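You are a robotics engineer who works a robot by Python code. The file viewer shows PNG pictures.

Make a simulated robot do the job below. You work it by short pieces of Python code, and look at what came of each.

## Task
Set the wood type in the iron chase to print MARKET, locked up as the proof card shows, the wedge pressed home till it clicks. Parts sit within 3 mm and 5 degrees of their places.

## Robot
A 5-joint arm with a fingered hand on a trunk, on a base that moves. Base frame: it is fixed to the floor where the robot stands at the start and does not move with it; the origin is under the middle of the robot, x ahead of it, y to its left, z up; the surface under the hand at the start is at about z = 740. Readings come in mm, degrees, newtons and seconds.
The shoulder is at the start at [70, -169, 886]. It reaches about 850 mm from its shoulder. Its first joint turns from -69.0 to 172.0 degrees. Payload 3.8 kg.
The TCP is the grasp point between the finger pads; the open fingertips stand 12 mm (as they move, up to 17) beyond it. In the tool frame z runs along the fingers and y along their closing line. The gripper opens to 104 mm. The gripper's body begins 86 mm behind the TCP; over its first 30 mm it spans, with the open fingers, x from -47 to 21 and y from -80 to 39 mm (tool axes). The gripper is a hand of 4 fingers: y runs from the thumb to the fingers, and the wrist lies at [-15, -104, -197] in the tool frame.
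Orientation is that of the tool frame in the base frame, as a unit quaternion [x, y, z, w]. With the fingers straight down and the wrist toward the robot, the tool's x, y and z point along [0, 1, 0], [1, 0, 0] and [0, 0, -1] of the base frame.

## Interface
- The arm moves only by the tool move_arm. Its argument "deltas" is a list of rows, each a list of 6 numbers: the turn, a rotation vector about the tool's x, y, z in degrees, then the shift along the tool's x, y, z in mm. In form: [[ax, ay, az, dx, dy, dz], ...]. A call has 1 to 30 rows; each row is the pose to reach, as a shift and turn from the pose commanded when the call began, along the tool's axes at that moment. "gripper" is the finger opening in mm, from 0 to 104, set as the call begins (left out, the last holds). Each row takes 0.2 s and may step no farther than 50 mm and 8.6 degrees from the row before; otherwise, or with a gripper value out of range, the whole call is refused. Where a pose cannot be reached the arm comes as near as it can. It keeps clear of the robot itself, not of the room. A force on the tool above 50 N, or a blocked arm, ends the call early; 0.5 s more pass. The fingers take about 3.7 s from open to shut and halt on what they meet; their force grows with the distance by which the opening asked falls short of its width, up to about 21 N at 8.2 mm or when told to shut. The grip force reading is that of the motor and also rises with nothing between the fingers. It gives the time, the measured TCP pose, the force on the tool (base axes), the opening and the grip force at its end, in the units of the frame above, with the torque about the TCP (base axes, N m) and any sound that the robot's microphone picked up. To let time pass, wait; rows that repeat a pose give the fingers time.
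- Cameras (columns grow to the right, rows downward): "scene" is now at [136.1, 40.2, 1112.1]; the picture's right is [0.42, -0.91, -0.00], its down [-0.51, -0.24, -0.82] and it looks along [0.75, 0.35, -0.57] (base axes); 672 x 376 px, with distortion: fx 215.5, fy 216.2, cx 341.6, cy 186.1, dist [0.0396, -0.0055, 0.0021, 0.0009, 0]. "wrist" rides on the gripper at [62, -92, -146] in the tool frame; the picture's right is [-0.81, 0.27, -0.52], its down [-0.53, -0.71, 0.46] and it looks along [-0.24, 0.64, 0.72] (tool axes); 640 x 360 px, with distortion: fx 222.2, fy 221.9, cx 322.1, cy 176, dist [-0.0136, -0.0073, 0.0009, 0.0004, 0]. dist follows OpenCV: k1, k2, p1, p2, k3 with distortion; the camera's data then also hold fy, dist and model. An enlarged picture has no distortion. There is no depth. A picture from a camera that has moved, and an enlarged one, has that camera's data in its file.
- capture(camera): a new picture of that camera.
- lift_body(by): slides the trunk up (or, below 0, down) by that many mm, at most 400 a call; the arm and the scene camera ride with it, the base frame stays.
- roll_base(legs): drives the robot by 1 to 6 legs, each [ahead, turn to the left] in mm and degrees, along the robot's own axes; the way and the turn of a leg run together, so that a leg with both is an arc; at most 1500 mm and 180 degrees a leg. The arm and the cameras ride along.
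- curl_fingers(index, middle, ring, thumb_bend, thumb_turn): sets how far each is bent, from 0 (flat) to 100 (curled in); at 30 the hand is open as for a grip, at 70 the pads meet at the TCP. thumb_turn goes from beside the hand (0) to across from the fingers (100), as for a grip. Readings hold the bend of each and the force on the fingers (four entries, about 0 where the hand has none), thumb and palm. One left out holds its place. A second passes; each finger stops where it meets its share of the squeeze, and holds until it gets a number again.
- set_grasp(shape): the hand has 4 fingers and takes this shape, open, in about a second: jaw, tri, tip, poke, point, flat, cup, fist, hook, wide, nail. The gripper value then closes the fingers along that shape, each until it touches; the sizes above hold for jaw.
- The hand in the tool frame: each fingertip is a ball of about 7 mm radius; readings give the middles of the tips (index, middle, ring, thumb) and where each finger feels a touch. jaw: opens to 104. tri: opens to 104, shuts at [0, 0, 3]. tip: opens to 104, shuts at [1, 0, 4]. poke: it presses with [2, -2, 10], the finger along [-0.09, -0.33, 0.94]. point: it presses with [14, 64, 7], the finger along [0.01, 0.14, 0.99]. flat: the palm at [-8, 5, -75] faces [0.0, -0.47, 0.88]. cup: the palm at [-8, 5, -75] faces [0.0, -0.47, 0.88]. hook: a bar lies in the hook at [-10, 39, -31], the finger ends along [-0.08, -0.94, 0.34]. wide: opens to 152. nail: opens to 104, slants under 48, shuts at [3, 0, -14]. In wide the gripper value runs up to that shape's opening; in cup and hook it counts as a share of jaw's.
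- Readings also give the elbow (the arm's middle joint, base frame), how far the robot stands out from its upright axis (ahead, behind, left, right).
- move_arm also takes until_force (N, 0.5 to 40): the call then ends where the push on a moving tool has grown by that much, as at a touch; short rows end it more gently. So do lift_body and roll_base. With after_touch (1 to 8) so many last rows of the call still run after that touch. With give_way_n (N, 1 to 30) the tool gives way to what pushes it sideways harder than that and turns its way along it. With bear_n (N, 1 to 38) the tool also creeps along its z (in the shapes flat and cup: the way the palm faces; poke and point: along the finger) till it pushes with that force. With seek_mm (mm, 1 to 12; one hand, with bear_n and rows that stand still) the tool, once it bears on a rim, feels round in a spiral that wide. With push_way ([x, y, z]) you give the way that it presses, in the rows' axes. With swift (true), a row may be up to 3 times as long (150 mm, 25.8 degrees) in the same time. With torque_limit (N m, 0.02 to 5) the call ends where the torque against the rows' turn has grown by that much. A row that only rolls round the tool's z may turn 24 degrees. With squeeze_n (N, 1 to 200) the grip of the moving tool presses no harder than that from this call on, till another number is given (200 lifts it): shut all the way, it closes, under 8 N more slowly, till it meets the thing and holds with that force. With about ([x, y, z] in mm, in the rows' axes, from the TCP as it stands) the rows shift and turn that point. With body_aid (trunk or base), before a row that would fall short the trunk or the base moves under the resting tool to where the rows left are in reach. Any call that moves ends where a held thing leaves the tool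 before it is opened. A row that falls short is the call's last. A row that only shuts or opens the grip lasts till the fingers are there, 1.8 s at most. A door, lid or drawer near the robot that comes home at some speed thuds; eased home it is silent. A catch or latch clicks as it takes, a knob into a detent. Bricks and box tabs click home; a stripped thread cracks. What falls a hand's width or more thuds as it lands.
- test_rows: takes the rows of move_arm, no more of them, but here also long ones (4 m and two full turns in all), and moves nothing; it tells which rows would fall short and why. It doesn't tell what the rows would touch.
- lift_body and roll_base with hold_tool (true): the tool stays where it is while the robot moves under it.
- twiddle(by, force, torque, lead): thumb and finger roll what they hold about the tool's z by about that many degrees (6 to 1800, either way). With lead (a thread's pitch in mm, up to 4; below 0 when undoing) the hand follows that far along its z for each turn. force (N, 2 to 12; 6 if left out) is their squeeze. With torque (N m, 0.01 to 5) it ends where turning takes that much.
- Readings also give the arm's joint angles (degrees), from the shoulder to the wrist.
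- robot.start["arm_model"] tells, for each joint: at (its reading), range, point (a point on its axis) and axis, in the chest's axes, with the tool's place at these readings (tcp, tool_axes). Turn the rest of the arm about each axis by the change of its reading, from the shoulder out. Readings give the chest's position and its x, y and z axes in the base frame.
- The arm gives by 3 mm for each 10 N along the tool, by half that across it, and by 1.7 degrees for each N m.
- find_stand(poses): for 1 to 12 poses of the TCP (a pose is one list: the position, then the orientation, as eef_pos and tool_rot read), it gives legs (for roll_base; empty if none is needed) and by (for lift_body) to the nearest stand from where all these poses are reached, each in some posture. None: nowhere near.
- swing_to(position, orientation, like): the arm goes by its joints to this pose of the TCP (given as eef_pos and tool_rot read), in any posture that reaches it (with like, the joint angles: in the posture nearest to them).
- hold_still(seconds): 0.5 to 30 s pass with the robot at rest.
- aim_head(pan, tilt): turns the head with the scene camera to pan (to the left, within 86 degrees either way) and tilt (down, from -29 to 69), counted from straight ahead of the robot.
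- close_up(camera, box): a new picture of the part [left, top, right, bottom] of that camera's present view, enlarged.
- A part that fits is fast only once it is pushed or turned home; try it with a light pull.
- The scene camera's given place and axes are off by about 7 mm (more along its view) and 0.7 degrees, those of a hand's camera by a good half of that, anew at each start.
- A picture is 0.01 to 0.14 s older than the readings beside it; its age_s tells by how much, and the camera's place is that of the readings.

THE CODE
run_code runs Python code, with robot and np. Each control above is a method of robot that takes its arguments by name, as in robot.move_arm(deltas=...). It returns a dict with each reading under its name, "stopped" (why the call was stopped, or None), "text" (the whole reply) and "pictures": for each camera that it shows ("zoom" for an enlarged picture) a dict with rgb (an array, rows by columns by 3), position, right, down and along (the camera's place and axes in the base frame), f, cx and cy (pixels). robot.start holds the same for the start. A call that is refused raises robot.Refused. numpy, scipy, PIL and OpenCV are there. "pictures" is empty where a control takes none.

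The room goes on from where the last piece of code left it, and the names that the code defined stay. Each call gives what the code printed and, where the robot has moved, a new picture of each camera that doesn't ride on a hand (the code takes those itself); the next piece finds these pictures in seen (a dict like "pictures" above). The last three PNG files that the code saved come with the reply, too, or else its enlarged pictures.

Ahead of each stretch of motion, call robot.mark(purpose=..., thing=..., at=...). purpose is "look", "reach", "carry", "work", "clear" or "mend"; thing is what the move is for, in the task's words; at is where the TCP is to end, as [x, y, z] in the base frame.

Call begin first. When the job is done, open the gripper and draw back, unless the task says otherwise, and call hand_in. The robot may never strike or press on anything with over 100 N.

Request:
begin()

```text
The code runs in /workdir/runs/start0.
time: 0.0
eef_pos: [581.7, -134.7, 1157.1]
tool_rot: [0.707, 0.707, 0.0, 0.0]
ft_force: [-0.6, 0.0, -0.3]
moment: [-0.02, -0.04, 0.0]
width: 103.4
grip_force: 0.1
shape: jaw
bend: [30.0, 30.0, 30.0, 30.0, 97.0]
finger forces: [0.1, 0.0, 0.0, 0.1, 0.0, 0.0]
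fingertips: [[6.4, 58.0, 2.8], [-11.2, 59.2, 4.1], [-28.3, 59.3, 0.0], [-0.5, -58.2, 1.1]]
joint angles: [127.8, -1.9, 0.0, 24.4, 0.0, -115.2, 1.9]
elbow: [317.7, -156.1, 1115.2]
trunk travel left (down, up): [-338.0, 602.0]
robot x, y, heading: [3.3, 3.4, 0.1]
stands out: [659.0, 272.0, 309.0, 309.0]
chest position: [0.2, -0.3, 885.8]
chest axes: [[1.0, 0.0, -0.0001], [0.0, 1.0, 0.0001], [0.0001, -0.0001, 1.0]]
head pan, tilt: [25.0, 34.6]
at 0 s; pictures: scene
```

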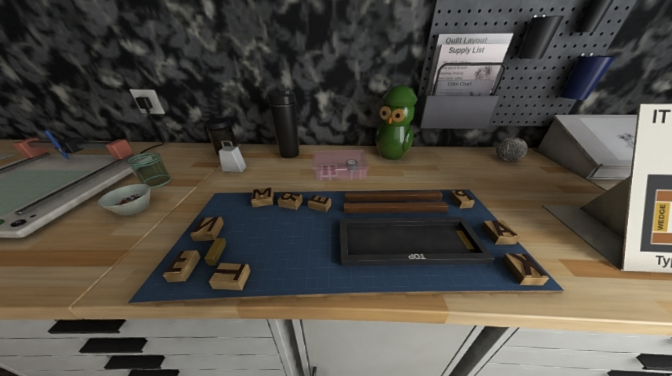

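```python
from PIL import Image
import cv2, json
def save(p,name): Image.fromarray(p['rgb']).save(name)
print({k:v for k,v in robot.start.items() if k not in('pictures','text')})
r=robot.capture(camera='scene'); print(r['text']); p=r['pictures']['scene']; print({k:v for k,v in p.items() if k!='rgb'})
r=robot.close_up(camera='scene',box=[140,170,360,310]); z=r['pictures']['zoom']; save(z,'a.png'); print({k:v for k,v in z.items() if k!='rgb'}, z['rgb'].shape)
r=robot.close_up(camera='scene',box=[330,170,570,310]); z2=r['pictures']['zoom']; save(z2,'b.png')
r=robot.capture(camera='wrist'); w=r['pictures']['wrist']; save(w,'c.png'); print({k:v for k,v in w.items() if k!='rgb'})
```

```text
{'stopped': None, 'time': 0.0, 'eef_pos': [581.7, -134.7, 1157.1], 'tool_rot': [0.707, 0.707, 0.0, 0.0], 'ft_force': [-0.6, 0.0, -0.3], 'moment': [-0.02, -0.04, 0.0], 'width': 103.4, 'grip_force': 0.1, 'shape': 'jaw', 'bend': [30.0, 30.0, 30.0, 30.0, 97.0], 'finger forces': [0.1, 0.0, 0.0, 0.1, 0.0, 0.0], 'fingertips': [[6.4, 58.0, 2.8], [-11.2, 59.2, 4.1], [-28.3, 59.3, 0.0], [-0.5, -58.2, 1.1]], 'joint angles': [127.8, -1.9, 0.0, 24.4, 0.0, -115.2, 1.9], 'elbow': [317.7, -156.1, 1115.2], 'trunk travel left (down, up)': [-338.0, 602.0], 'robot x, y, heading': [3.3, 3.4, 0.1], 'stands out': [659.0, 272.0, 309.0, 309.0], 'chest position': [0.2, -0.3, 885.8], 'chest axes': [[1.0, 0.0, -0.0001], [0.0, 1.0, 0.0001], [0.0001, -0.0001, 1.0]], 'head pan, tilt': [25.0, 34.6], 'arm_model': {'at': [127.77, -1.92, 0.0, 24.39, 0.0, -115.17, 1.93], 'range': [[-66.0, 170.0], [-23.0, 147.0], [0.0, 0.0], [2.0, 144.0], [0.0, 0.0], [-115.0, 115.0], [-172.0, 172.0]], 'point': [[70.0, -100.3, 0.1], [70.0, -169.5, 0.1], [150.4, -166.1, 62.4], [320.0, -158.1, 231.4], [388.5, -154.9, 297.7], [478.4, -149.0, 468.1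], [511.5, -149.0, 424.2]], 'axis': [[0.0, -1.0, 0.0001], [0.6126, -0.0001, -0.7904], [0.0, 0.0, 0.0], [0.0265, -0.9994, 0.0206], [0.0, 0.0, 0.0], [0.0265, -0.9994, 0.0206], [0.6019, -0.0005, -0.7986]], 'slides': [False, False, False, False, False, False, False], 'tcp': [582.9, -134.1, 270.9], 'tool_axes': [[0.0004, 1.0, -0.0004], [1.0, -0.0004, 0.0001], [0.0001, -0.0004, -1.0]]}}
taken
{'position': array([ 136.1,   40.2, 1112.1]), 'right': array([ 4.231e-01, -9.061e-01, -1.000e-04]), 'down': array([-0.5149, -0.2403, -0.8228]), 'along': array([ 0.7455,  0.3482, -0.5683]), 'f': 215.5, 'cx': 341.6, 'cy': 186.1, 'fy': 216.2, 'dist': array([ 0.0396, -0.0055,  0.0021,  0.0009,  0.    ]), 'model': 'radial', 'age_s': 0.023}
{'position': array([ 136.1,   40.2, 1112.1]), 'right': array([ 4.231e-01, -9.061e-01, -1.000e-04]), 'down': array([-0.5149, -0.2403, -0.8228]), 'along': array([ 0.7455,  0.3482, -0.5683]), 'f': 591.3, 'cx': 580.2, 'cy': 43.9, 'age_s': 0.023} (378, 672, 3)
{'position': array([ 490.5,  -71.2, 1302.1]), 'right': array([ 0.2755, -0.8101,  0.5174]), 'down': array([-0.7129, -0.5333, -0.4554]), 'along': array([ 0.6448, -0.2435, -0.7245]), 'f': 222.2, 'cx': 322.1, 'cy': 176.0, 'fy': 221.9, 'dist': array([-0.0136, -0.0073,  0.0009,  0.0004,  0.    ]), 'model': 'radial', 'age_s': 0.033}
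at 0 s; pictures: a.png, b.png, c.png
```

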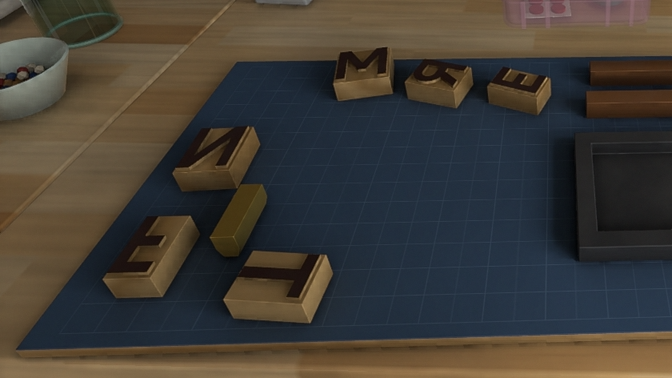

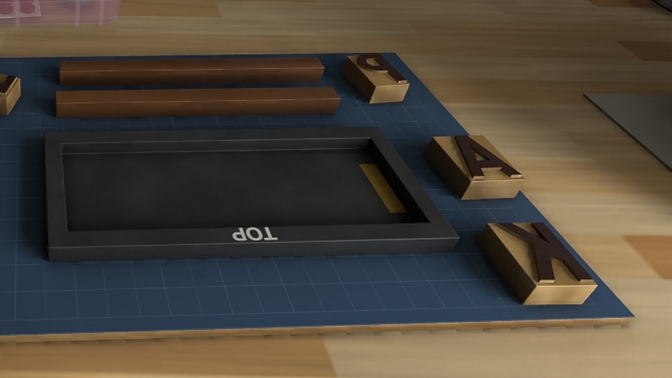

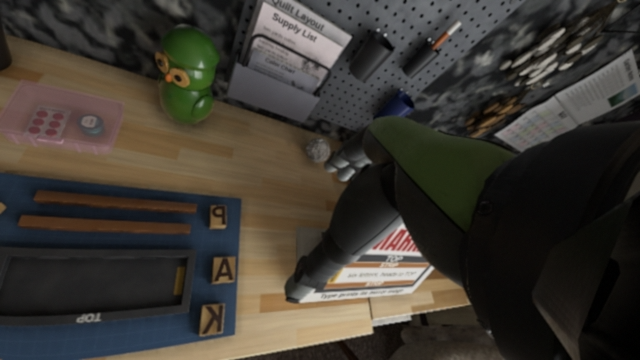

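```python
S0=p
robot.mark(purpose='look',thing='proof card',at=[581.7,-134.7,1157.1])
r=robot.aim_head(pan=-5,tilt=34.6); print(r['text'])
r=robot.capture(camera='scene'); S1=r['pictures']['scene']; save(S1,'a.png'); print({k:v for k,v in S1.items() if k!='rgb'})
```

```text
time: 1.4
eef_pos: [581.7, -134.7, 1157.1]
tool_rot: [0.707, 0.707, 0.0, 0.0]
ft_force: [0.2, 0.9, -0.2]
moment: [0.01, -0.01, -0.02]
width: 103.4
grip_force: 0.0
shape: jaw
bend: [30.0, 30.0, 30.0, 30.0, 97.0]
finger forces: [0.1, 0.1, 0.0, 0.1, 0.0, 0.1]
fingertips: [[6.4, 58.0, 2.8], [-11.2, 59.2, 4.1], [-28.3, 59.3, 0.0], [-0.5, -58.2, 1.1]]
joint angles: [127.8, -1.9, 0.0, 24.4, 0.0, -115.2, 1.9]
elbow: [317.7, -156.1, 1115.2]
trunk travel left (down, up): [-338.0, 602.0]
robot x, y, heading: [3.3, 3.4, 0.1]
stands out: [659.0, 272.0, 309.0, 309.0]
chest position: [0.2, -0.3, 885.8]
chest axes: [[1.0, 0.0, -0.0001], [0.0, 1.0, 0.0001], [0.0001, -0.0001, 1.0]]
head pan, tilt: [-4.9, 34.6]
{'position': array([ 144.7,   -8.1, 1112.1]), 'right': array([-8.530e-02, -9.964e-01, -1.000e-04]), 'down': array([-0.5662,  0.0486, -0.8228]), 'along': array([ 0.8198, -0.0701, -0.5683]), 'f': 215.5, 'cx': 341.6, 'cy': 186.1, 'fy': 216.2, 'dist': array([ 0.0396, -0.0055,  0.0021,  0.0009,  0.    ]), 'model': 'radial', 'age_s': 0.038}
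at 1 s; pictures: scene, a.png
```

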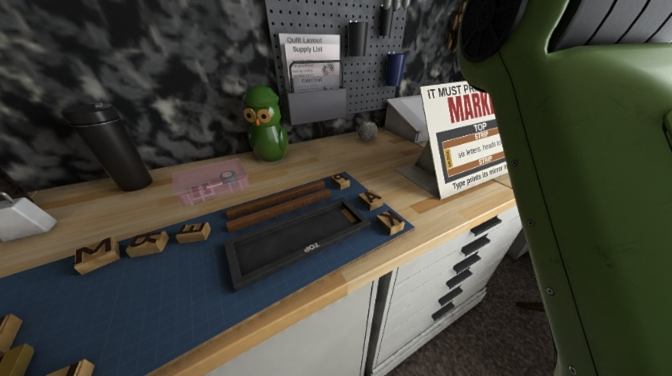

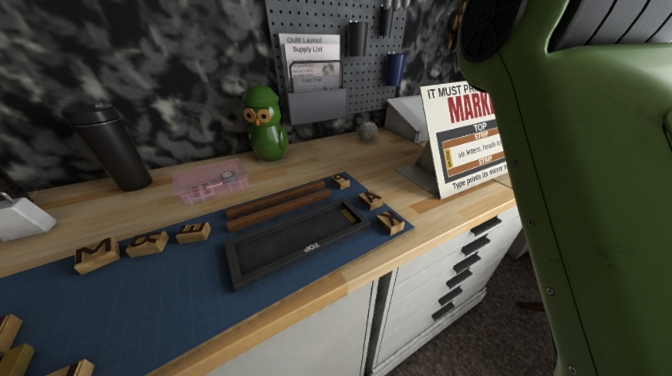

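```python
r=robot.close_up(camera='scene',box=[400,75,540,205]); z=r['pictures']['zoom']; save(z,'a.png')
r=robot.close_up(camera='wrist',box=[290,210,450,310]); z=r['pictures']['zoom']; save(z,'b.png')
r=robot.close_up(camera='wrist',box=[0,170,260,350]); z=r['pictures']['zoom']; save(z,'c.png')
```

```text
at 1 s; pictures: a.png, b.png, c.png
```

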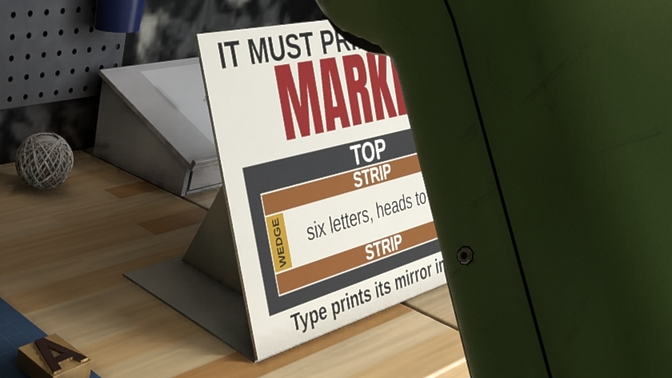

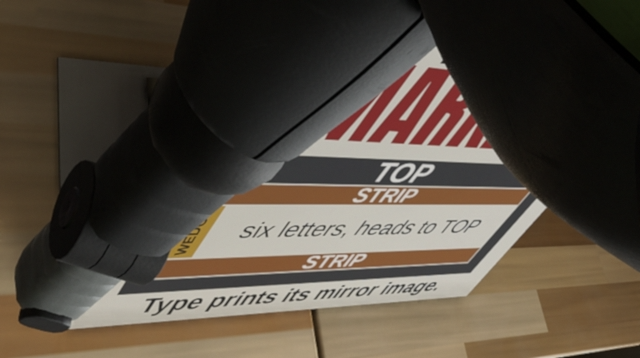

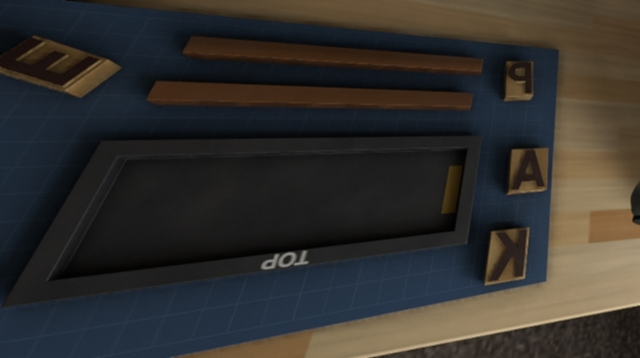

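```python
import pickle, time
from scipy.spatial.transform import Rotation as Rot
def mosaic(camera,box,mag=5):
    # undistorted mosaic of the present view
    W,H=(672,376) if camera=='scene' else (640,360)
    tw,th=W/mag,H/mag
    l,t,rr,b=box
    nx=max(1,int(np.ceil((rr-l)/(tw*0.85)))); ny=max(1,int(np.ceil((b-t)/(th*0.85))))
    tiles=[]
    for i in range(nx):
        for j in range(ny):
            x0=l+(rr-l-tw)*(i/(nx-1) if nx>1 else .5); y0=t+(b-t-th)*(j/(ny-1) if ny>1 else .5)
            x0=min(max(x0,0),W-tw); y0=min(max(y0,0),H-th)
            z=robot.close_up(camera=camera,box=[int(x0),int(y0),int(x0+tw),int(y0+th)])['pictures']['zoom']
            tiles.append(z)
    F=220.*mag
    ext=np.array([[(0-z['cx'])/z['f'],(0-z['cy'])/z['f'],(z['rgb'].shape[1]-1-z['cx'])/z['f'],(z['rgb'].shape[0]-1-z['cy'])/z['f']] for z in tiles])
    x0,y0=ext[:,0].min(),ext[:,1].min(); x1,y1=ext[:,2].max(),ext[:,3].max()
    cx,cy=-x0*F,-y0*F; w,h=int((x1-x0)*F)+1,int((y1-y0)*F)+1
    acc=np.zeros((h,w,3),np.float32); wt=np.zeros((h,w),np.float32)
    for z in tiles:
        s=F/z['f']; M=np.array([[s,0,cx-s*z['cx']],[0,s,cy-s*z['cy']]])
        hh,ww=z['rgb'].shape[:2]
        m=np.outer(np.minimum(np.arange(hh)+1,hh-np.arange(hh)).clip(0,30),np.minimum(np.arange(ww)+1,ww-np.arange(ww)).clip(0,30)).astype(np.float32)
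        acc+=cv2.warpAffine(z['rgb'].astype(np.float32)*m[...,None],M,(w,h)); wt+=cv2.warpAffine(m,M,(w,h))
    rgb=(acc/np.maximum(wt,1e-6)[...,None]).clip(0,255).astype(np.uint8)
    z=tiles[0]
    return dict(rgb=rgb,position=z['position'],right=z['right'],down=z['down'],along=z['along'],f=F,cx=cx,cy=cy,camera=camera)
t=time.time()
M1=mosaic('scene',[0,160,430,376]); print(time.time()-t,M1['rgb'].shape)
W0=mosaic('wrist',[0,160,270,360]); print(time.time()-t,W0['rgb'].shape)
robot.mark(purpose='look',thing='wood type and chase',at=[581.7,-134.7,1157.1])
r=robot.aim_head(pan=25,tilt=48); last=r
M2=mosaic('scene',[130,120,570,270]); print(time.time()-t,M2['rgb'].shape)
save(M1,'M1.png');save(W0,'W0.png');save(M2,'M2.png')
print({k:v for k,v in M2.items() if k!='rgb'})
```

```text
23.260327339172363 (1077, 2120, 3)
40.46505522727966 (1223, 1715, 3)
51.188185691833496 (761, 2200, 3)
{'position': array([ 126.4,   35.6, 1091. ]), 'right': array([ 4.229e-01, -9.062e-01, -1.000e-04]), 'down': array([-0.6742, -0.3145, -0.6683]), 'along': array([ 0.6055,  0.2827, -0.7439]), 'f': 1100.0, 'cx': np.float64(1062.9327902240325), 'cy': np.float64(337.21661885814746), 'camera': 'scene'}
at 3 s; pictures: scene, W0.png
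```

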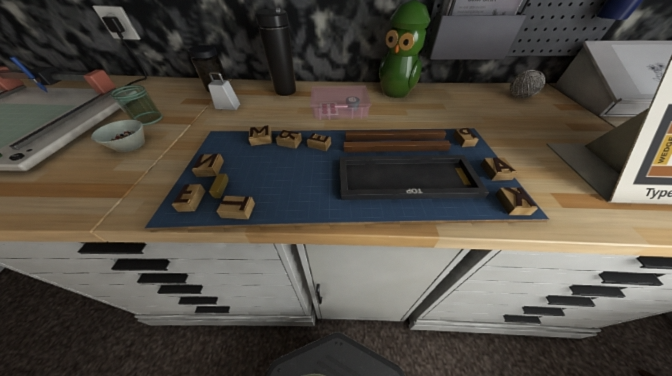

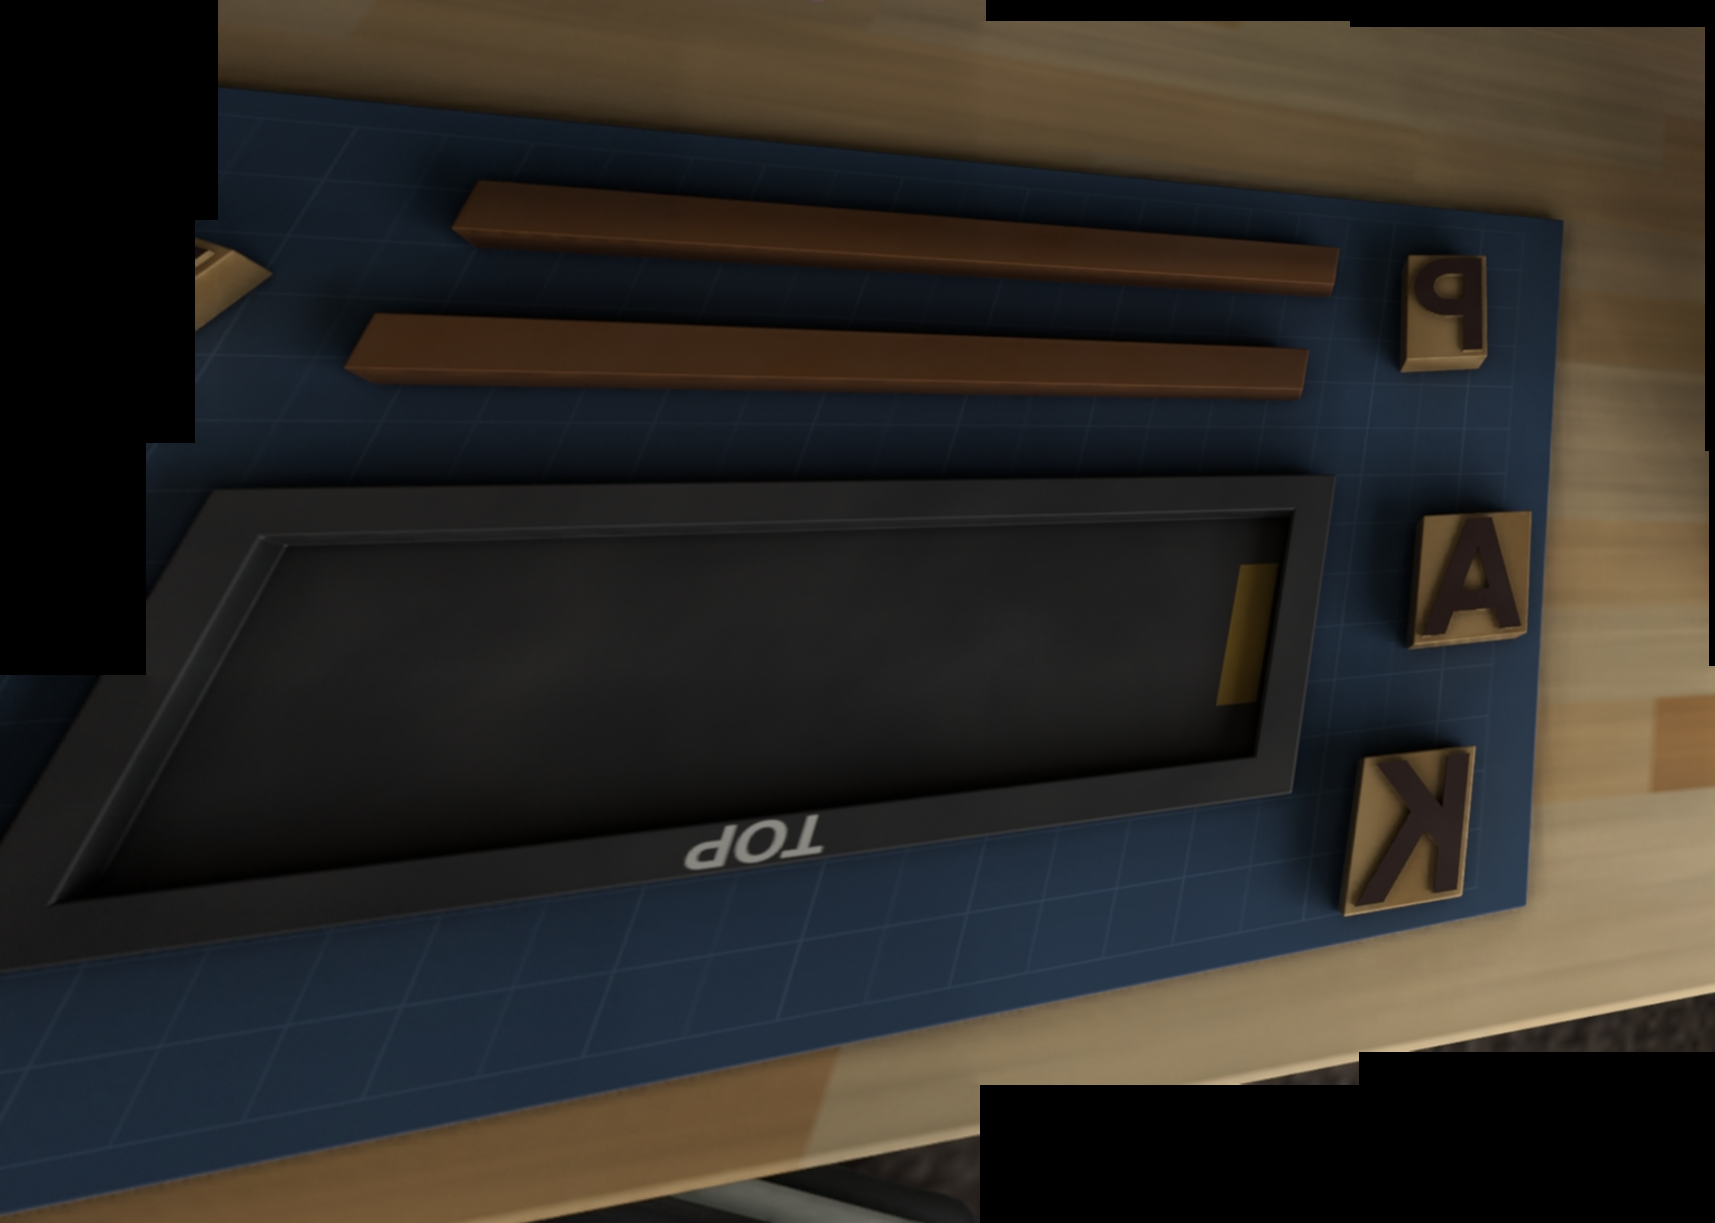

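```python
def camR(p): return np.array([p['right'],p['down'],p['along']]).T
def proj(p,X):
    X=np.asarray(X,float); c=(X-p['position'])@camR(p)
    x=c[...,0]/c[...,2]; y=c[...,1]/c[...,2]
    if 'dist' in p:
        k1,k2,p1,p2,k3=p['dist']; r2=x*x+y*y; d=1+k1*r2+k2*r2*r2+k3*r2**3
        x,y=x*d+2*p1*x*y+p2*(r2+2*x*x), y*d+p1*(r2+2*y*y)+2*p2*x*y
    return np.stack([p['f']*x+p['cx'],p.get('fy',p['f'])*y+p['cy']],-1)
def ray(p,uv):
    uv=np.asarray(uv,float)
    if 'dist' in p:
        K=np.array([[p['f'],0,p['cx']],[0,p['fy'],p['cy']],[0,0,1]]); xy=cv2.undistortPoints(uv.reshape(-1,1,2),K,np.array(p['dist'])).reshape(uv.shape)
    else: xy=(uv-[p['cx'],p['cy']])/p['f']
    d=np.concatenate([xy,np.ones(xy.shape[:-1]+(1,))],-1)@camR(p).T
    return d/np.linalg.norm(d,axis=-1,keepdims=True)
def back(p,uv,z):
    d=ray(p,uv); t=(z-p['position'][2])/d[...,2]; return p['position']+d*t[...,None]
def tri(obs):
    A=np.zeros((3,3));b=np.zeros(3)
    for p,uv in obs:
        d=ray(p,uv); Q=np.eye(3)-np.outer(d,d); A+=Q; b+=Q@p['position']
    X=np.linalg.solve(A,b)
    return X,[float(np.linalg.norm(np.cross(X-p['position'],ray(p,uv)))) for p,uv in obs]
def gam(rgb,g=0.6): return (255*(rgb/255.)**g).astype(np.uint8)
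def crop(p,box,name,s=2,g=0.65,grid=50):
    l,t,r_,b=box; im=cv2.resize(gam(p['rgb'][t:b,l:r_],g),None,fx=s,fy=s,interpolation=cv2.INTER_CUBIC)
    for x in range((l//grid+1)*grid,r_,grid):
        X=int((x-l+.5)*s); cv2.line(im,(X,0),(X,8),(255,255,0),1); cv2.putText(im,str(x),(X-14,20),0,0.4,(255,255,0),1)
    for y in range((t//grid+1)*grid,b,grid):
        Y=int((y-t+.5)*s); cv2.line(im,(0,Y),(8,Y),(255,255,0),1); cv2.putText(im,str(y),(10,Y+4),0,0.4,(255,255,0),1)
    Image.fromarray(im).save(name)
crop(M2,[80,0,1080,600],'a.png',s=1.4); crop(M2,[1020,0,2120,600],'b.png',s=1.4)
np.set_printoptions(precision=2,suppress=True,linewidth=160)
```

```text
at 3 s; pictures: a.png, b.png
```

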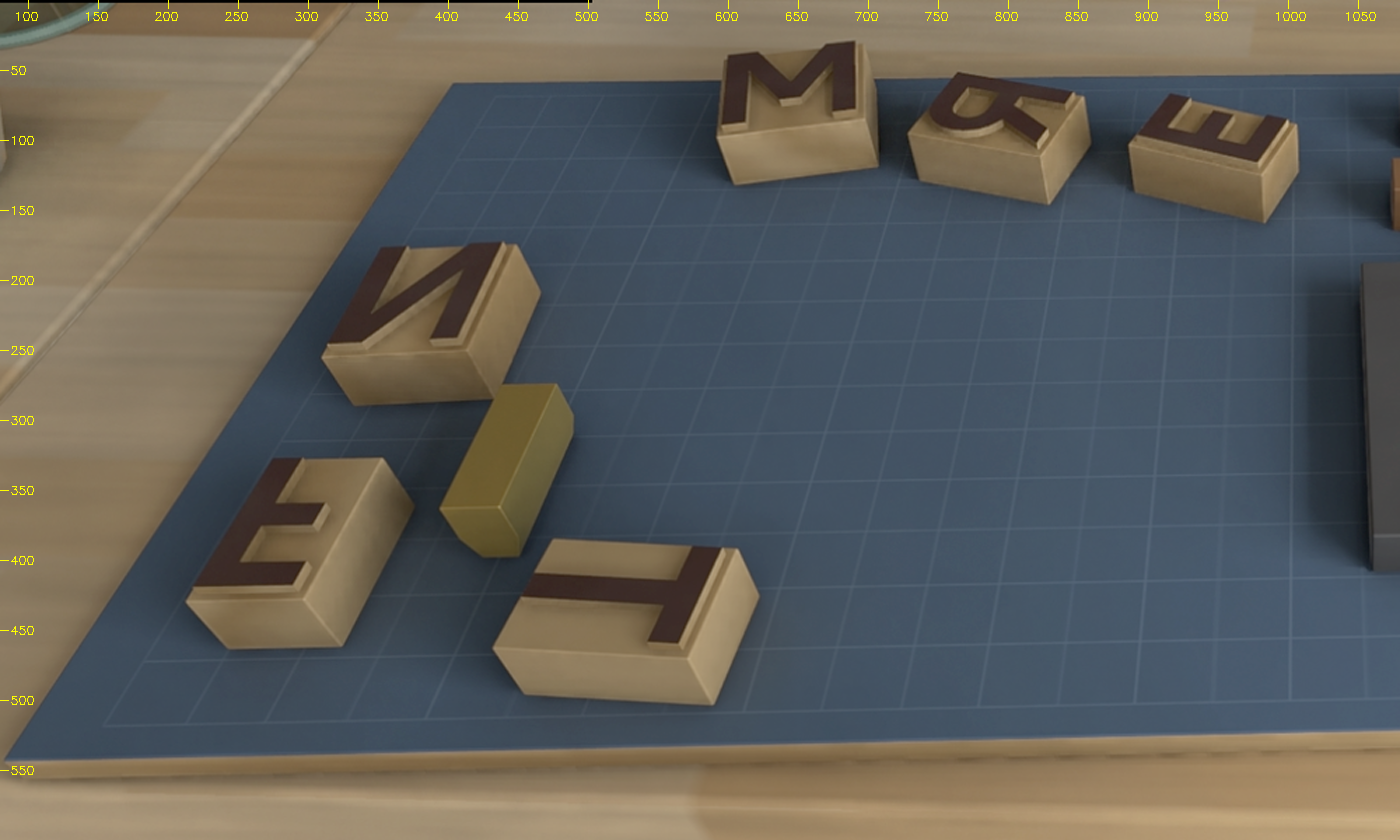

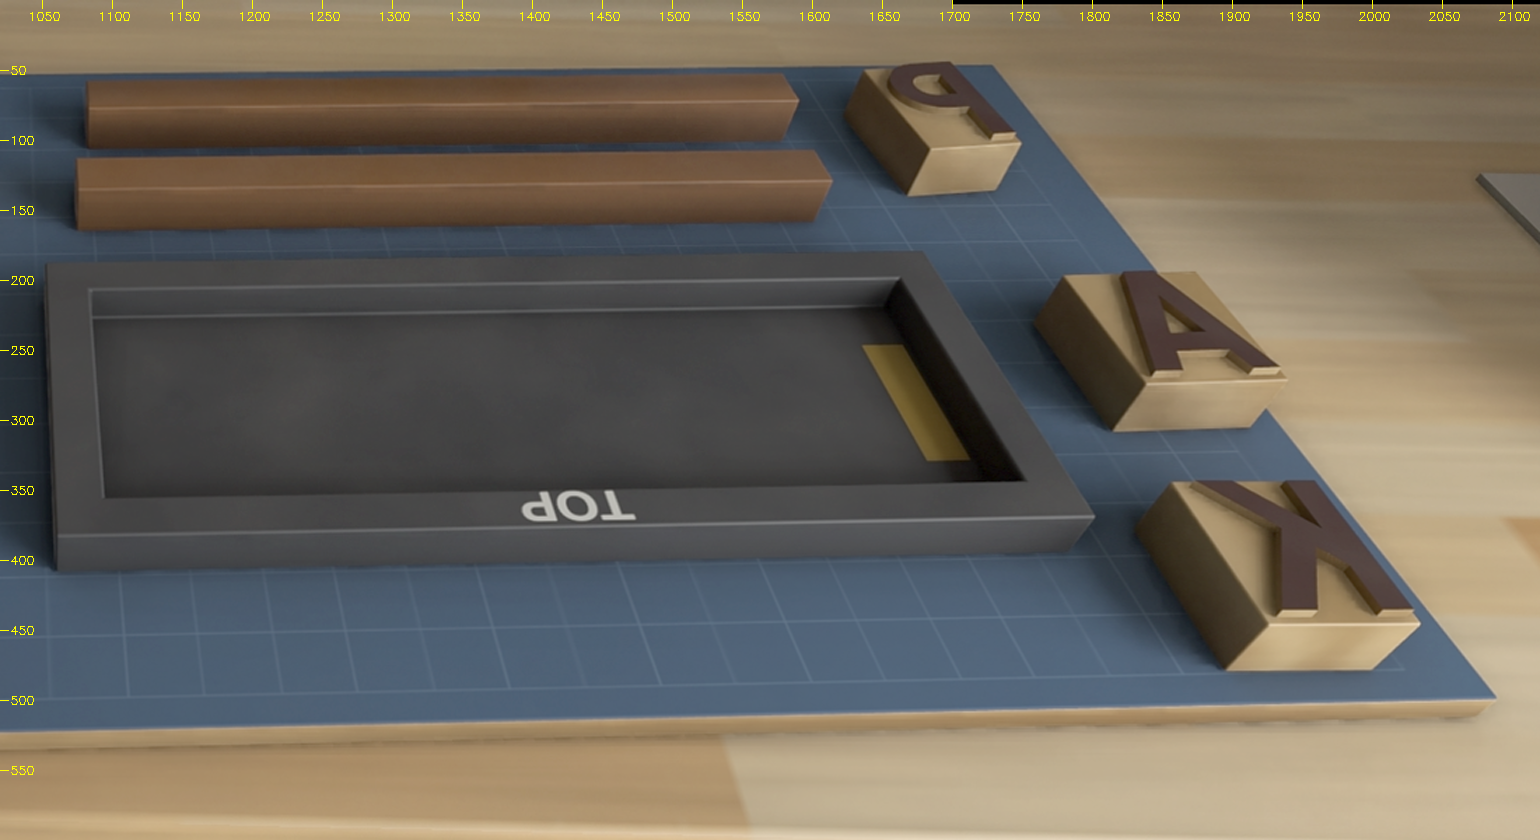

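```python
fb=lambda X,Y:(1020+X/1.4-.14,Y/1.4-.14); fa=lambda X,Y:(80+X/1.4-.14,Y/1.4-.14)
C={'matFR':(fb(993,65),(1563,220)),'matNR':(fb(1496,697),(1526,905)),'coFL':(fb(45,264),(215,490)),'coFR':(fb(923,252),(1336,476)),'coNR':(fb(1095,517),(1291,793)),
'ciFL':(fb(90,290),(261,537)),'ciFR':(fb(902,277),(1295,509)),'ciNR':(fb(1026,481),(1256,757)),'ciNL':(fb(104,498),(49,906)),'yFL':(fb(862,346),(1241,565)),'yNL':(fb(927,461),(1216,705)),
's1NR':(fb(832,181),(1301,390)),'s1NL':(fb(78,190),(345,368)),'s2NR':(fb(799,100),(1333,285)),'s2NL':(fb(87,108),(452,229)),'KNR':(fb(1420,624),(1461,895)),'KNL':(fb(1268,625),(1344,915)),'ANL':(fb(1146,384),(1411,640)),'ANR':(fb(1287,379),(1527,627)),'cfFL':(fb(92,318),(286,546))}
P3={}
for k,(a,b) in C.items():
    X,e=tri([(M2,a),(W0,b)]); P3[k]=X; print(k,X,np.round(e,1))
for a,b in [('ciFL','ciFR'),('ciNL','ciNR'),('ciFL','ciNL'),('ciFR','ciNR'),('s1NL','s1NR'),('s2NL','s2NR'),('matFR','matNR'),('yFL','yNL'),('KNL','KNR')]:
    d=P3[b]-P3[a]; print(a,b,np.linalg.norm(d).round(1),np.degrees(np.arctan2(d[1],d[0])).round(1))
```

```text
matFR [766.1  -75.06 742.53] [1.9 1.9]
matNR [ 497.8  -210.92  744.84] [3.4 3.4]
coFL [477.83 204.02 758.76] [1.3 1.3]
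coFR [605.75 -54.56 760.4 ] [1.7 1.7]
coNR [ 503.3  -106.83  760.93] [2.6 2.6]
ciFL [471.81 185.44 759.48] [0.9 0.9]
ciFR [588.1  -48.93 761.45] [1.9 1.9]
ciNR [509.36 -88.86 761.25] [2.3 2.3]
ciNL [392.96 145.86 758.81] [0.5 0.5]
yFL [564.51 -43.7  748.79] [1.9 1.9]
yNL [519.82 -66.34 748.93] [2.3 2.3]
s1NR [629.24 -22.51 762.79] [1.4 1.4]
s1NL [514.94 209.18 761.5 ] [1.2 1.2]
s2NR [674.25  -6.09 762.87] [1.2 1.2]
s2NL [559.27 225.51 761.93] [1.6 1.6]
KNR [ 493.28 -181.02  765.96] [3.4 3.4]
KNL [ 476.42 -145.47  765.81] [3.2 3.2]
ANL [ 561.88 -116.96  765.6 ] [3.5 3.5]
ANR [ 583.49 -156.22  764.46] [3.2 3.2]
cfFL [471.47 184.49 748.02] [0.8 0.8]
ciFL ciFR 261.6 -63.6
ciNL ciNR 262.0 -63.6
ciFL ciNL 88.2 -153.3
ciFR ciNR 88.3 -153.1
s1NL s1NR 258.4 -63.7
s2NL s2NR 258.6 -63.6
matFR matNR 300.7 -153.1
yFL yNL 50.1 -153.1
KNL KNR 39.3 -64.6
at 3 s; pictures: none, as the robot has not moved
```

```python
TH=np.radians(26.5); U=np.array([np.cos(TH),np.sin(TH),0]); V=np.array([-np.sin(TH),np.cos(TH),0]); Z=np.array([0,0,1.])
T=np.array([U,V,Z]).T
tb=lambda X:np.asarray(X)@T
bt=lambda x:np.asarray(x)@T.T
def quad(name,pts,z):
    Q=tb(back(M2,np.array(pts),z)); 
    e=np.roll(Q,-1,0)-Q
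    print(name,'c',Q.mean(0),'len',np.linalg.norm(e,axis=1),'ang',np.degrees(np.arctan2(e[:,1],e[:,0])))
    return Q
quad('M',[fa(716,133),fa(876,115),fa(862,44),fa(723,58)],763)
quad('R',[fa(907,130),fa(1046,153),fa(1086,97),fa(957,77)],763)
quad('E',[fa(1129,143),fa(1264,172),fa(1298,125),fa(1168,99)],763)
quad('T',[fa(493,648),fa(688,658),fa(739,549),fa(553,539)],763)
quad('N',[fa(321,356),fa(468,351),fa(517,244),fa(380,249)],763)
quad('F',[fa(186,601),fa(304,599),fa(383,458),fa(272,461)],763)
quad('W',[fa(440,509),fa(500,507),fa(557,384),fa(500,385)],763)
quad('A',[fb(1146,384),fb(1287,379),fb(1196,272),fb(1063,276)],765)
quad('K',[fb(1268,625),fb(1420,624),fb(1315,484),fb(1171,482)],765)
quad('P',[fb(930,148),fb(1021,142),fb(952,64),fb(864,70)],765)
quad('s1',[fb(78,190),fb(832,181),fb(815,150),fb(77,158)],762)
quad('s2',[fb(87,108),fb(799,100),fb(783,74),fb(86,82)],762)
for k in P3: print(k,tb(P3[k]))
print('edge',tb(back(M2,np.array([fa(0,790),fa(1399,770),fb(0,815),fb(1000,832)]),738)))
am=robot.start['arm_model']
J=[0,1,3,5,6]
AX=np.array(am['axis'])[J]; AX/=np.linalg.norm(AX,axis=1,keepdims=True); PT=np.array(am['point'])[J]; Q0=np.array(am['at'])[J]; RG=np.array(am['range'])[J]
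TCP0=np.array(am['tcp']); R0=np.array(am['tool_axes']).T
def rod(a,t):
    K=np.array([[0,-a[2],a[1]],[a[2],0,-a[0]],[-a[1],a[0],0]]); return np.eye(3)+np.sin(t)*K+(1-np.cos(t))*K@K
def fk(q,full=False):
    R=np.eye(3); t=np.zeros(3); ps=[];axs=[]
    for i in range(5):
        ps.append(R@PT[i]+t); axs.append(R@AX[i])
        Ri=rod(AX[i],np.radians(q[i]-Q0[i])); ti=PT[i]-Ri@PT[i]
        t=R@ti+t; R=R@Ri
    if full: return R@TCP0+t,R@R0,np.array(ps),np.array(axs)
    return R@TCP0+t,R@R0
print(fk([0,0,0,0,0],True))
S2=seen['scene']
print('base front',tb(back(S2,np.array([[330,335],[353,335],[405,360],[272,368]]),150)),'cab',tb(back(S2,np.array([[320,320],[405,320],[250,326],[480,333]]),0)))
```

```text
M c [620.72 177.78 763.  ] len [55.83 48.51 51.26 48.71] ang [ -80.22   16.95   99.16 -168.48]
R c [601.62  99.97 763.  ] len [53.44 35.3  51.25 35.19] ang [-106.23  -17.61   74.03  158.82]
E c [587.07  21.42 763.  ] len [51.47 29.57 50.74 29.12] ang [-110.48  -23.05   70.07  155.47]
T c [384.11 171.18 763.  ] len [51.68 36.37 52.37 36.71] ang [-94.98  -6.46  84.63 174.62]
N c [506.04 269.84 763.  ] len [44.34 51.29 44.23 50.95] ang [ -88.62    2.95   91.82 -177.16]
F c [411.01 270.33 763.  ] len [31.13 50.97 31.51 50.47] ang [-90.26  -0.47  90.64 179.96]
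W c [441.25 222.55 763.  ] len [16.56 48.94 17.05 49.27] ang [ -88.93    0.15   89.95 -179.27]
A c [ 473.98 -379.27  765.  ] len [43.48 49.12 43.74 49.31] ang [ -88.68    2.29   91.07 -177.42]
K c [ 384.3  -366.17  765.  ] len [39.9  48.87 40.34 49.96] ang [-91.02  -0.5   87.44 179.97]
P c [ 592.3  -355.51  765.  ] len [33.58 48.83 34.46 48.5 ] ang [ -85.5     5.04   95.07 -173.91]
s1 c [ 562.79 -172.22  762.  ] len [260.94  17.75 261.08  18.11] ang [-90.39  -1.27  89.53 179.19]
s2 c [ 610.14 -177.15  762.  ] len [261.29  16.71 260.85  16.5 ] ang [-90.39   0.68  89.65 179.14]
matFR [ 652.12 -409.01  742.53]
matNR [ 351.39 -410.88  744.84]
coFL [518.66 -30.62 758.76]
coFR [ 517.76 -319.11  760.4 ]
coNR [ 402.75 -320.17  760.93]
ciFL [504.98 -44.57 759.48]
ciFR [ 504.48 -306.2   761.45]
ciNR [ 416.19 -306.8   761.25]
ciNL [416.75 -44.8  758.81]
yFL [ 485.7  -290.99  748.79]
yNL [ 435.6  -291.31  748.93]
s1NR [ 553.08 -300.91  762.79]
s1NL [554.17 -42.57 761.5 ]
s2NR [ 600.69 -306.3   762.87]
s2NL [601.13 -47.73 761.93]
KNR [ 360.68 -382.1   765.96]
KNL [ 361.45 -342.76  765.81]
ANL [ 450.66 -355.38  765.6 ]
ANR [ 452.48 -400.16  764.46]
cfFL [504.25 -45.26 748.02]
edge [[ 344.29  327.88  738.  ]
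 [ 340.81  -35.93  738.  ]
 [ 328.14  -14.15  738.  ]
 [ 316.68 -268.74  738.  ]]
(array([  34.94, -154.55, -843.17]), array([[-0. ,  0.8, -0.6],
       [ 1. , -0. , -0. ],
       [-0. , -0.6, -0.8]]), array([[  70.  , -100.3 ,    0.1 ],
       [  69.99, -169.5 ,    0.11],
       [  99.71, -169.53, -339.37],
       [  70.12, -169.54, -622.79],
       [  70.15, -169.52, -677.77]]), array([[ 0., -1.,  0.],
       [-1., -0., -0.],
       [-0., -1.,  0.],
       [-0., -1.,  0.],
       [ 0., -0., -1.]]))
base front [[ 261.18   14.11  150.  ]
 [ 259.13  -68.31  150.  ]
 [ 188.55 -238.22  150.  ]
 [ 179.94  203.84  150.  ]] cab [[ 335.83   64.13    0.  ]
 [ 328.   -303.12    0.  ]
 [ 324.7   360.09    0.  ]
 [ 280.11 -601.61    0.  ]]
at 3 s; pictures: none, as the robot has not moved
```

```python
Bm=mosaic('scene',[100,230,620,376],mag=2.5); Image.fromarray(gam(Bm['rgb'])).save('a.png'); print(Bm['rgb'].shape)
print(last['text'])
def quat(R): return Rot.from_matrix(R).as_quat()
def Rdown(psi,roll=0,pitch=0):
    c,s=np.cos(np.radians(psi)),np.sin(np.radians(psi))
    R=np.array([[-s,c,0],[c,s,0],[0,0,-1.]]).T
    return R@rod([0,1,0],np.radians(roll))@rod([1,0,0],np.radians(pitch))
for nm,x,ps in [('chase',[460,-175,765],[0,90,180,-90]),('T',[384,171,760],[-5,85,175,-95]),('M',[620,178,760],[12,192])]:
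    for a in ps:
        r=robot.find_stand(poses=[list(map(float,bt(x)))+list(map(float,quat(Rdown(26.5+a))))]); print(nm,a,r['text'])
```

```text
(379, 1280, 3)
time: 2.7
eef_pos: [581.7, -134.7, 1157.1]
tool_rot: [0.707, 0.707, 0.0, 0.0]
ft_force: [-0.6, -0.3, -0.3]
moment: [-0.01, -0.01, 0.02]
width: 103.4
grip_force: 0.0
shape: jaw
bend: [30.0, 30.0, 30.0, 30.0, 97.0]
finger forces: [0.0, 0.1, 0.0, 0.0, 0.0, 0.1]
fingertips: [[6.4, 58.0, 2.8], [-11.2, 59.2, 4.1], [-28.3, 59.3, 0.0], [-0.5, -58.2, 1.1]]
joint angles: [127.8, -1.9, 0.0, 24.4, 0.0, -115.2, 1.9]
elbow: [317.7, -156.1, 1115.2]
trunk travel left (down, up): [-338.0, 602.0]
robot x, y, heading: [3.3, 3.4, 0.1]
stands out: [659.0, 272.0, 309.0, 309.0]
chest position: [0.2, -0.3, 885.8]
chest axes: [[1.0, 0.0, 0.0], [0.0, 1.0, 0.0001], [0.0, -0.0001, 1.0]]
head pan, tilt: [25.0, 48.1]
chase 0 legs: [[-75.0, 0.0], [0.0, 15.0]]
by: 100.0
chase 90 legs: [[0.0, -45.0], [106.1, 0.0], [0.0, 105.0]]
by: 300.0
chase 180 legs: None
by: None
chase -90 legs: [[-75.0, 0.0], [0.0, 60.0]]
by: 400.0
T -5 legs: None
by: None
T 85 legs: None
by: None
T 175 legs: None
by: None
T -95 legs: None
by: None
M 12 legs: [[0.0, -63.4], [-503.1, 0.0], [0.0, 93.4]]
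by: 100.0
M 192 legs: None
by: None
at 3 s; pictures: scene, a.png
```

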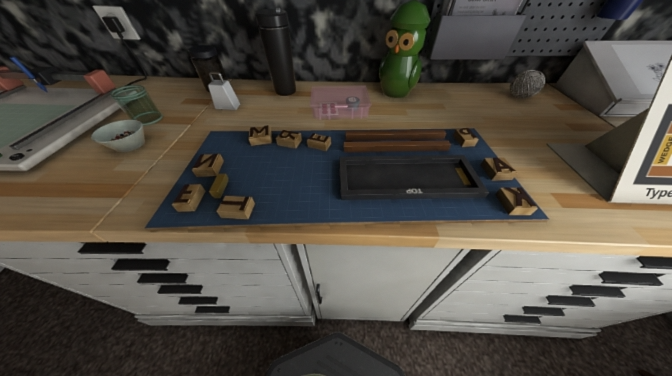

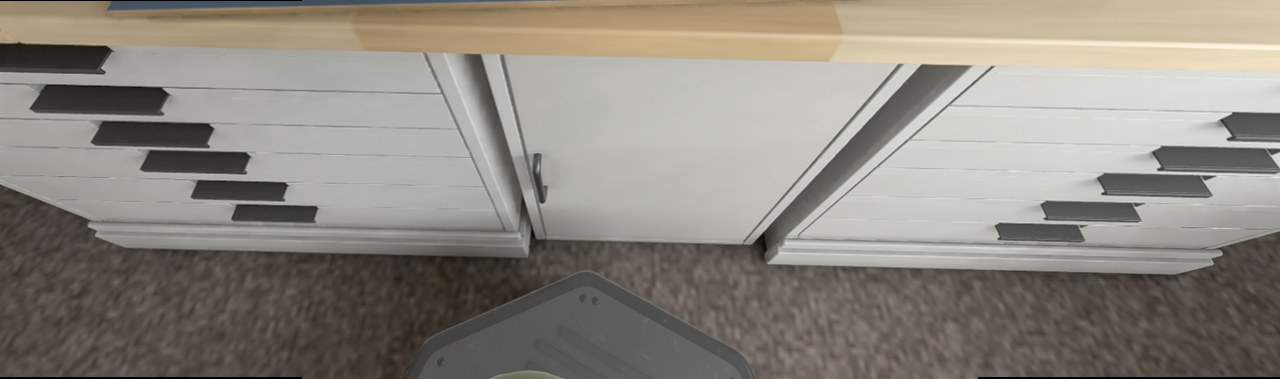

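```python
from scipy.optimize import least_squares, brentq, minimize
p0,Rq0,ps0,ax0=fk([0,0,0,0,0],True)
Wt=Rq0.T@(ps0[3]-p0); Dt=Rq0.T@ax0[4]; print(Wt,Dt)
SH=np.array([70,-169.5,0.1]); A1=ps0[2]-ps0[1]; A2=ps0[3]-ps0[2]; A1[1]=A2[1]=0
Ry=lambda d:rod([0,-1,0],np.radians(d)); Rx=lambda d:rod([-1,0,0],np.radians(d)); Rz=lambda d:rod([0,0,1],np.radians(d))
L1,L2=np.linalg.norm(A1),np.linalg.norm(A2); off=np.degrees(np.arccos(A1@A2/L1/L2))
def ik(P,R):
    # chest axes; returns q and the out-of-plane angle that cannot be had
    W=P+R@Wt-SH; D=np.linalg.norm(W); c=(D*D-L1*L1-L2*L2)/(2*L1*L2)
    if abs(c)>=1: return None,None
    q4=np.degrees(np.arccos(c))+off; w=A1+Ry(q4)@A2
    s=W[1]/w[2]
    if abs(s)>=1: return None,None
    q2=np.degrees(np.arcsin(s)); w2=Rx(q2)@w
    q1=np.degrees(np.arctan2(W[0],-W[2])-np.arctan2(w2[0],-w2[2]))
    Rf=Ry(q1)@Rx(q2)@Ry(q4); d=Rf.T@R@Dt
    q6=np.degrees(np.arctan2(d[0],-d[2])); err=np.degrees(np.arcsin(d[1]))
    M=(Rf@Ry(q6)).T@R@Rq0.T; q7=-np.degrees(np.arctan2(M[1,0]-M[0,1],M[0,0]+M[1,1]))
    return np.array([q1,q2,q4,q6,q7]),err
print(ik(*fk([50,20,60,-40,100])))
def inlim(q,m=2): return np.all(q>RG[:,0]+m)&np.all(q<RG[:,1]-m)
def ikb(P,R,th,h,b=(0,0)):
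    Rb=Rz(th); return ik(Rb.T@(P-np.array([b[0],b[1],h])),Rb.T@R)
def sol_h(P,R,th,b=(0,0),m=2):
    hs=np.arange(860,1488,12.); es=[ikb(P,R,th,h,b)[1] for h in hs]; out=[]
    for i in range(len(hs)-1):
        if es[i] is not None and es[i+1] is not None and es[i]*es[i+1]<=0:
            h=hs[i]+12*es[i]/(es[i]-es[i+1]+1e-12); q,e=ikb(P,R,th,h,b)
            if q is not None and inlim(q,m): out.append((h,q))
    return out
items={'chM':[460,-72],'chK':[460,-197],'chT':[460,-265],'M':[620,178],'R':[601,100],'E':[587,21],'T':[384,171],'W':[441,222],'A':[474,-379],'K':[384,-366]}
import matplotlib; matplotlib.use('Agg'); import matplotlib.pyplot as plt
fig,axs=plt.subplots(3,4,figsize=(18,12))
t=time.time()
for ax,(nm,x) in zip(axs.flat,items.items()):
    P=bt(x+[762]); pts=[]
    for th in range(-60,121,6):
        for ps in range(-180,180,6):
            for h,q in sol_h(P,Rdown(26.5+ps),26.5+th): pts.append((th,ps,h))
    pts=np.array(pts); sc=ax.scatter(pts[:,0],pts[:,1],c=pts[:,2],vmin=860,vmax=1490,cmap='jet',s=14); ax.set_title(nm); ax.grid(); ax.set_ylim(-185,185); ax.set_xlim(-62,122)
plt.colorbar(sc); plt.tight_layout(); plt.savefig('a.png',dpi=85); print(time.time()-t)
```

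```text
[ -15.02 -104.48 -197.2 ] [0.  0.6 0.8]
(array([ 50.  ,  20.  ,  60.  , -39.99, 100.  ]), np.float64(-0.006649848945093801))
Traceback (most recent call last):
  File "code9", line 32, in <module>
    import matplotlib; matplotlib.use('Agg'); import matplotlib.pyplot as plt
    ^^^^^^^^^^^^^^^^^
ModuleNotFoundError: No module named 'matplotlib'
at 3 s; pictures: none, as the robot has not moved
```

```python
def ikv(P,R,th,h,b=(0,0)):
    # vectorised over h
    Rb=Rz(th); h=np.atleast_1d(h); Rc=Rb.T@R
    W=Rb.T@(P-np.array([b[0],b[1],0]))+Rc@Wt-SH; Wx,Wy,Wz=W[0],W[1],W[2]-h
    c=(Wx**2+Wy**2+Wz**2-L1*L1-L2*L2)/(2*L1*L2)
    with np.errstate(invalid='ignore'):
        q4=np.arccos(c)+np.radians(off); wx=A1[0]+np.cos(q4)*A2[0]-np.sin(q4)*A2[2]; wz=A1[2]+np.sin(q4)*A2[0]+np.cos(q4)*A2[2]
        q2=np.arcsin(Wy/wz)
    q1=np.arctan2(Wx,-Wz)-np.arctan2(wx,-wz*np.cos(q2))
    n=np.stack([np.sin(q2)*np.sin(q1),np.cos(q2),-np.sin(q2)*np.cos(q1)],-1)
    return np.degrees(np.arcsin(n@(Rc@Dt)))
print(ikv(bt([460,-72,762]),Rdown(60),20,1100.),ikb(bt([460,-72,762]),Rdown(60),20,1100.))
HS=np.arange(860,1488,4.)
def sol_h(P,R,th,b=(0,0),m=2):
    es=ikv(P,R,th,HS,b); out=[]
    for i in np.where(es[:-1]*es[1:]<=0)[0]:
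        h=HS[i]+4*es[i]/(es[i]-es[i+1]+1e-12); q,e=ikb(P,R,th,h,b)
        if q is not None and inlim(q,m): out.append((h,q))
    return out
def reachmap(b=(0,0),roll=0,pitch=0,name='a.png'):
    im=np.full((3*390,4*400,3),255,np.uint8)
    for k,(nm,x) in enumerate(items.items()):
        ox,oy=(k%4)*400+30,(k//4)*390+15
        for a in range(-60,121,30): cv2.line(im,(ox+(a+60)*2,oy),(ox+(a+60)*2,oy+360),(200,200,200)); cv2.putText(im,str(a),(ox+(a+60)*2-8,oy+372),0,.35,(0,0,0))
        for a in range(-180,181,45): cv2.line(im,(ox,oy+180-a),(ox+360,oy+180-a),(200,200,200)); cv2.putText(im,str(a),(ox-30,oy+183-a),0,.35,(0,0,0))
        cv2.putText(im,nm,(ox+5,oy+15),0,.6,(0,0,0),2)
        P=bt(x+[762])
        for th in range(-60,121,3):
            for ps in range(-180,180,3):
                for h,q in sol_h(P,Rdown(26.5+ps,roll,pitch),26.5+th,b):
                    c=cv2.applyColorMap(np.uint8([[(h-860)/630*255]]),cv2.COLORMAP_JET)[0,0][::-1]
                    cv2.circle(im,(ox+(th+60)*2,oy+180-ps),2,tuple(map(int,c)),-1)
    for i in range(256):
        c=cv2.applyColorMap(np.uint8([[i]]),cv2.COLORMAP_JET)[0,0][::-1]; cv2.line(im,(1000+i*2,900),(1000+i*2,930),tuple(map(int,c)),2)
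    for h in range(900,1500,100): cv2.putText(im,str(h),(int(1000+(h-860)/630*510)-15,950),0,.4,(0,0,0))
    Image.fromarray(im).save(name)
t=time.time(); reachmap(); print(time.time()-t)
```

```text
[4.51] (array([  12.21,  -19.08,  121.1 , -104.7 ,  -39.57]), np.float64(4.512475038422024))
24.20475959777832
at 3 s; pictures: a.png
```

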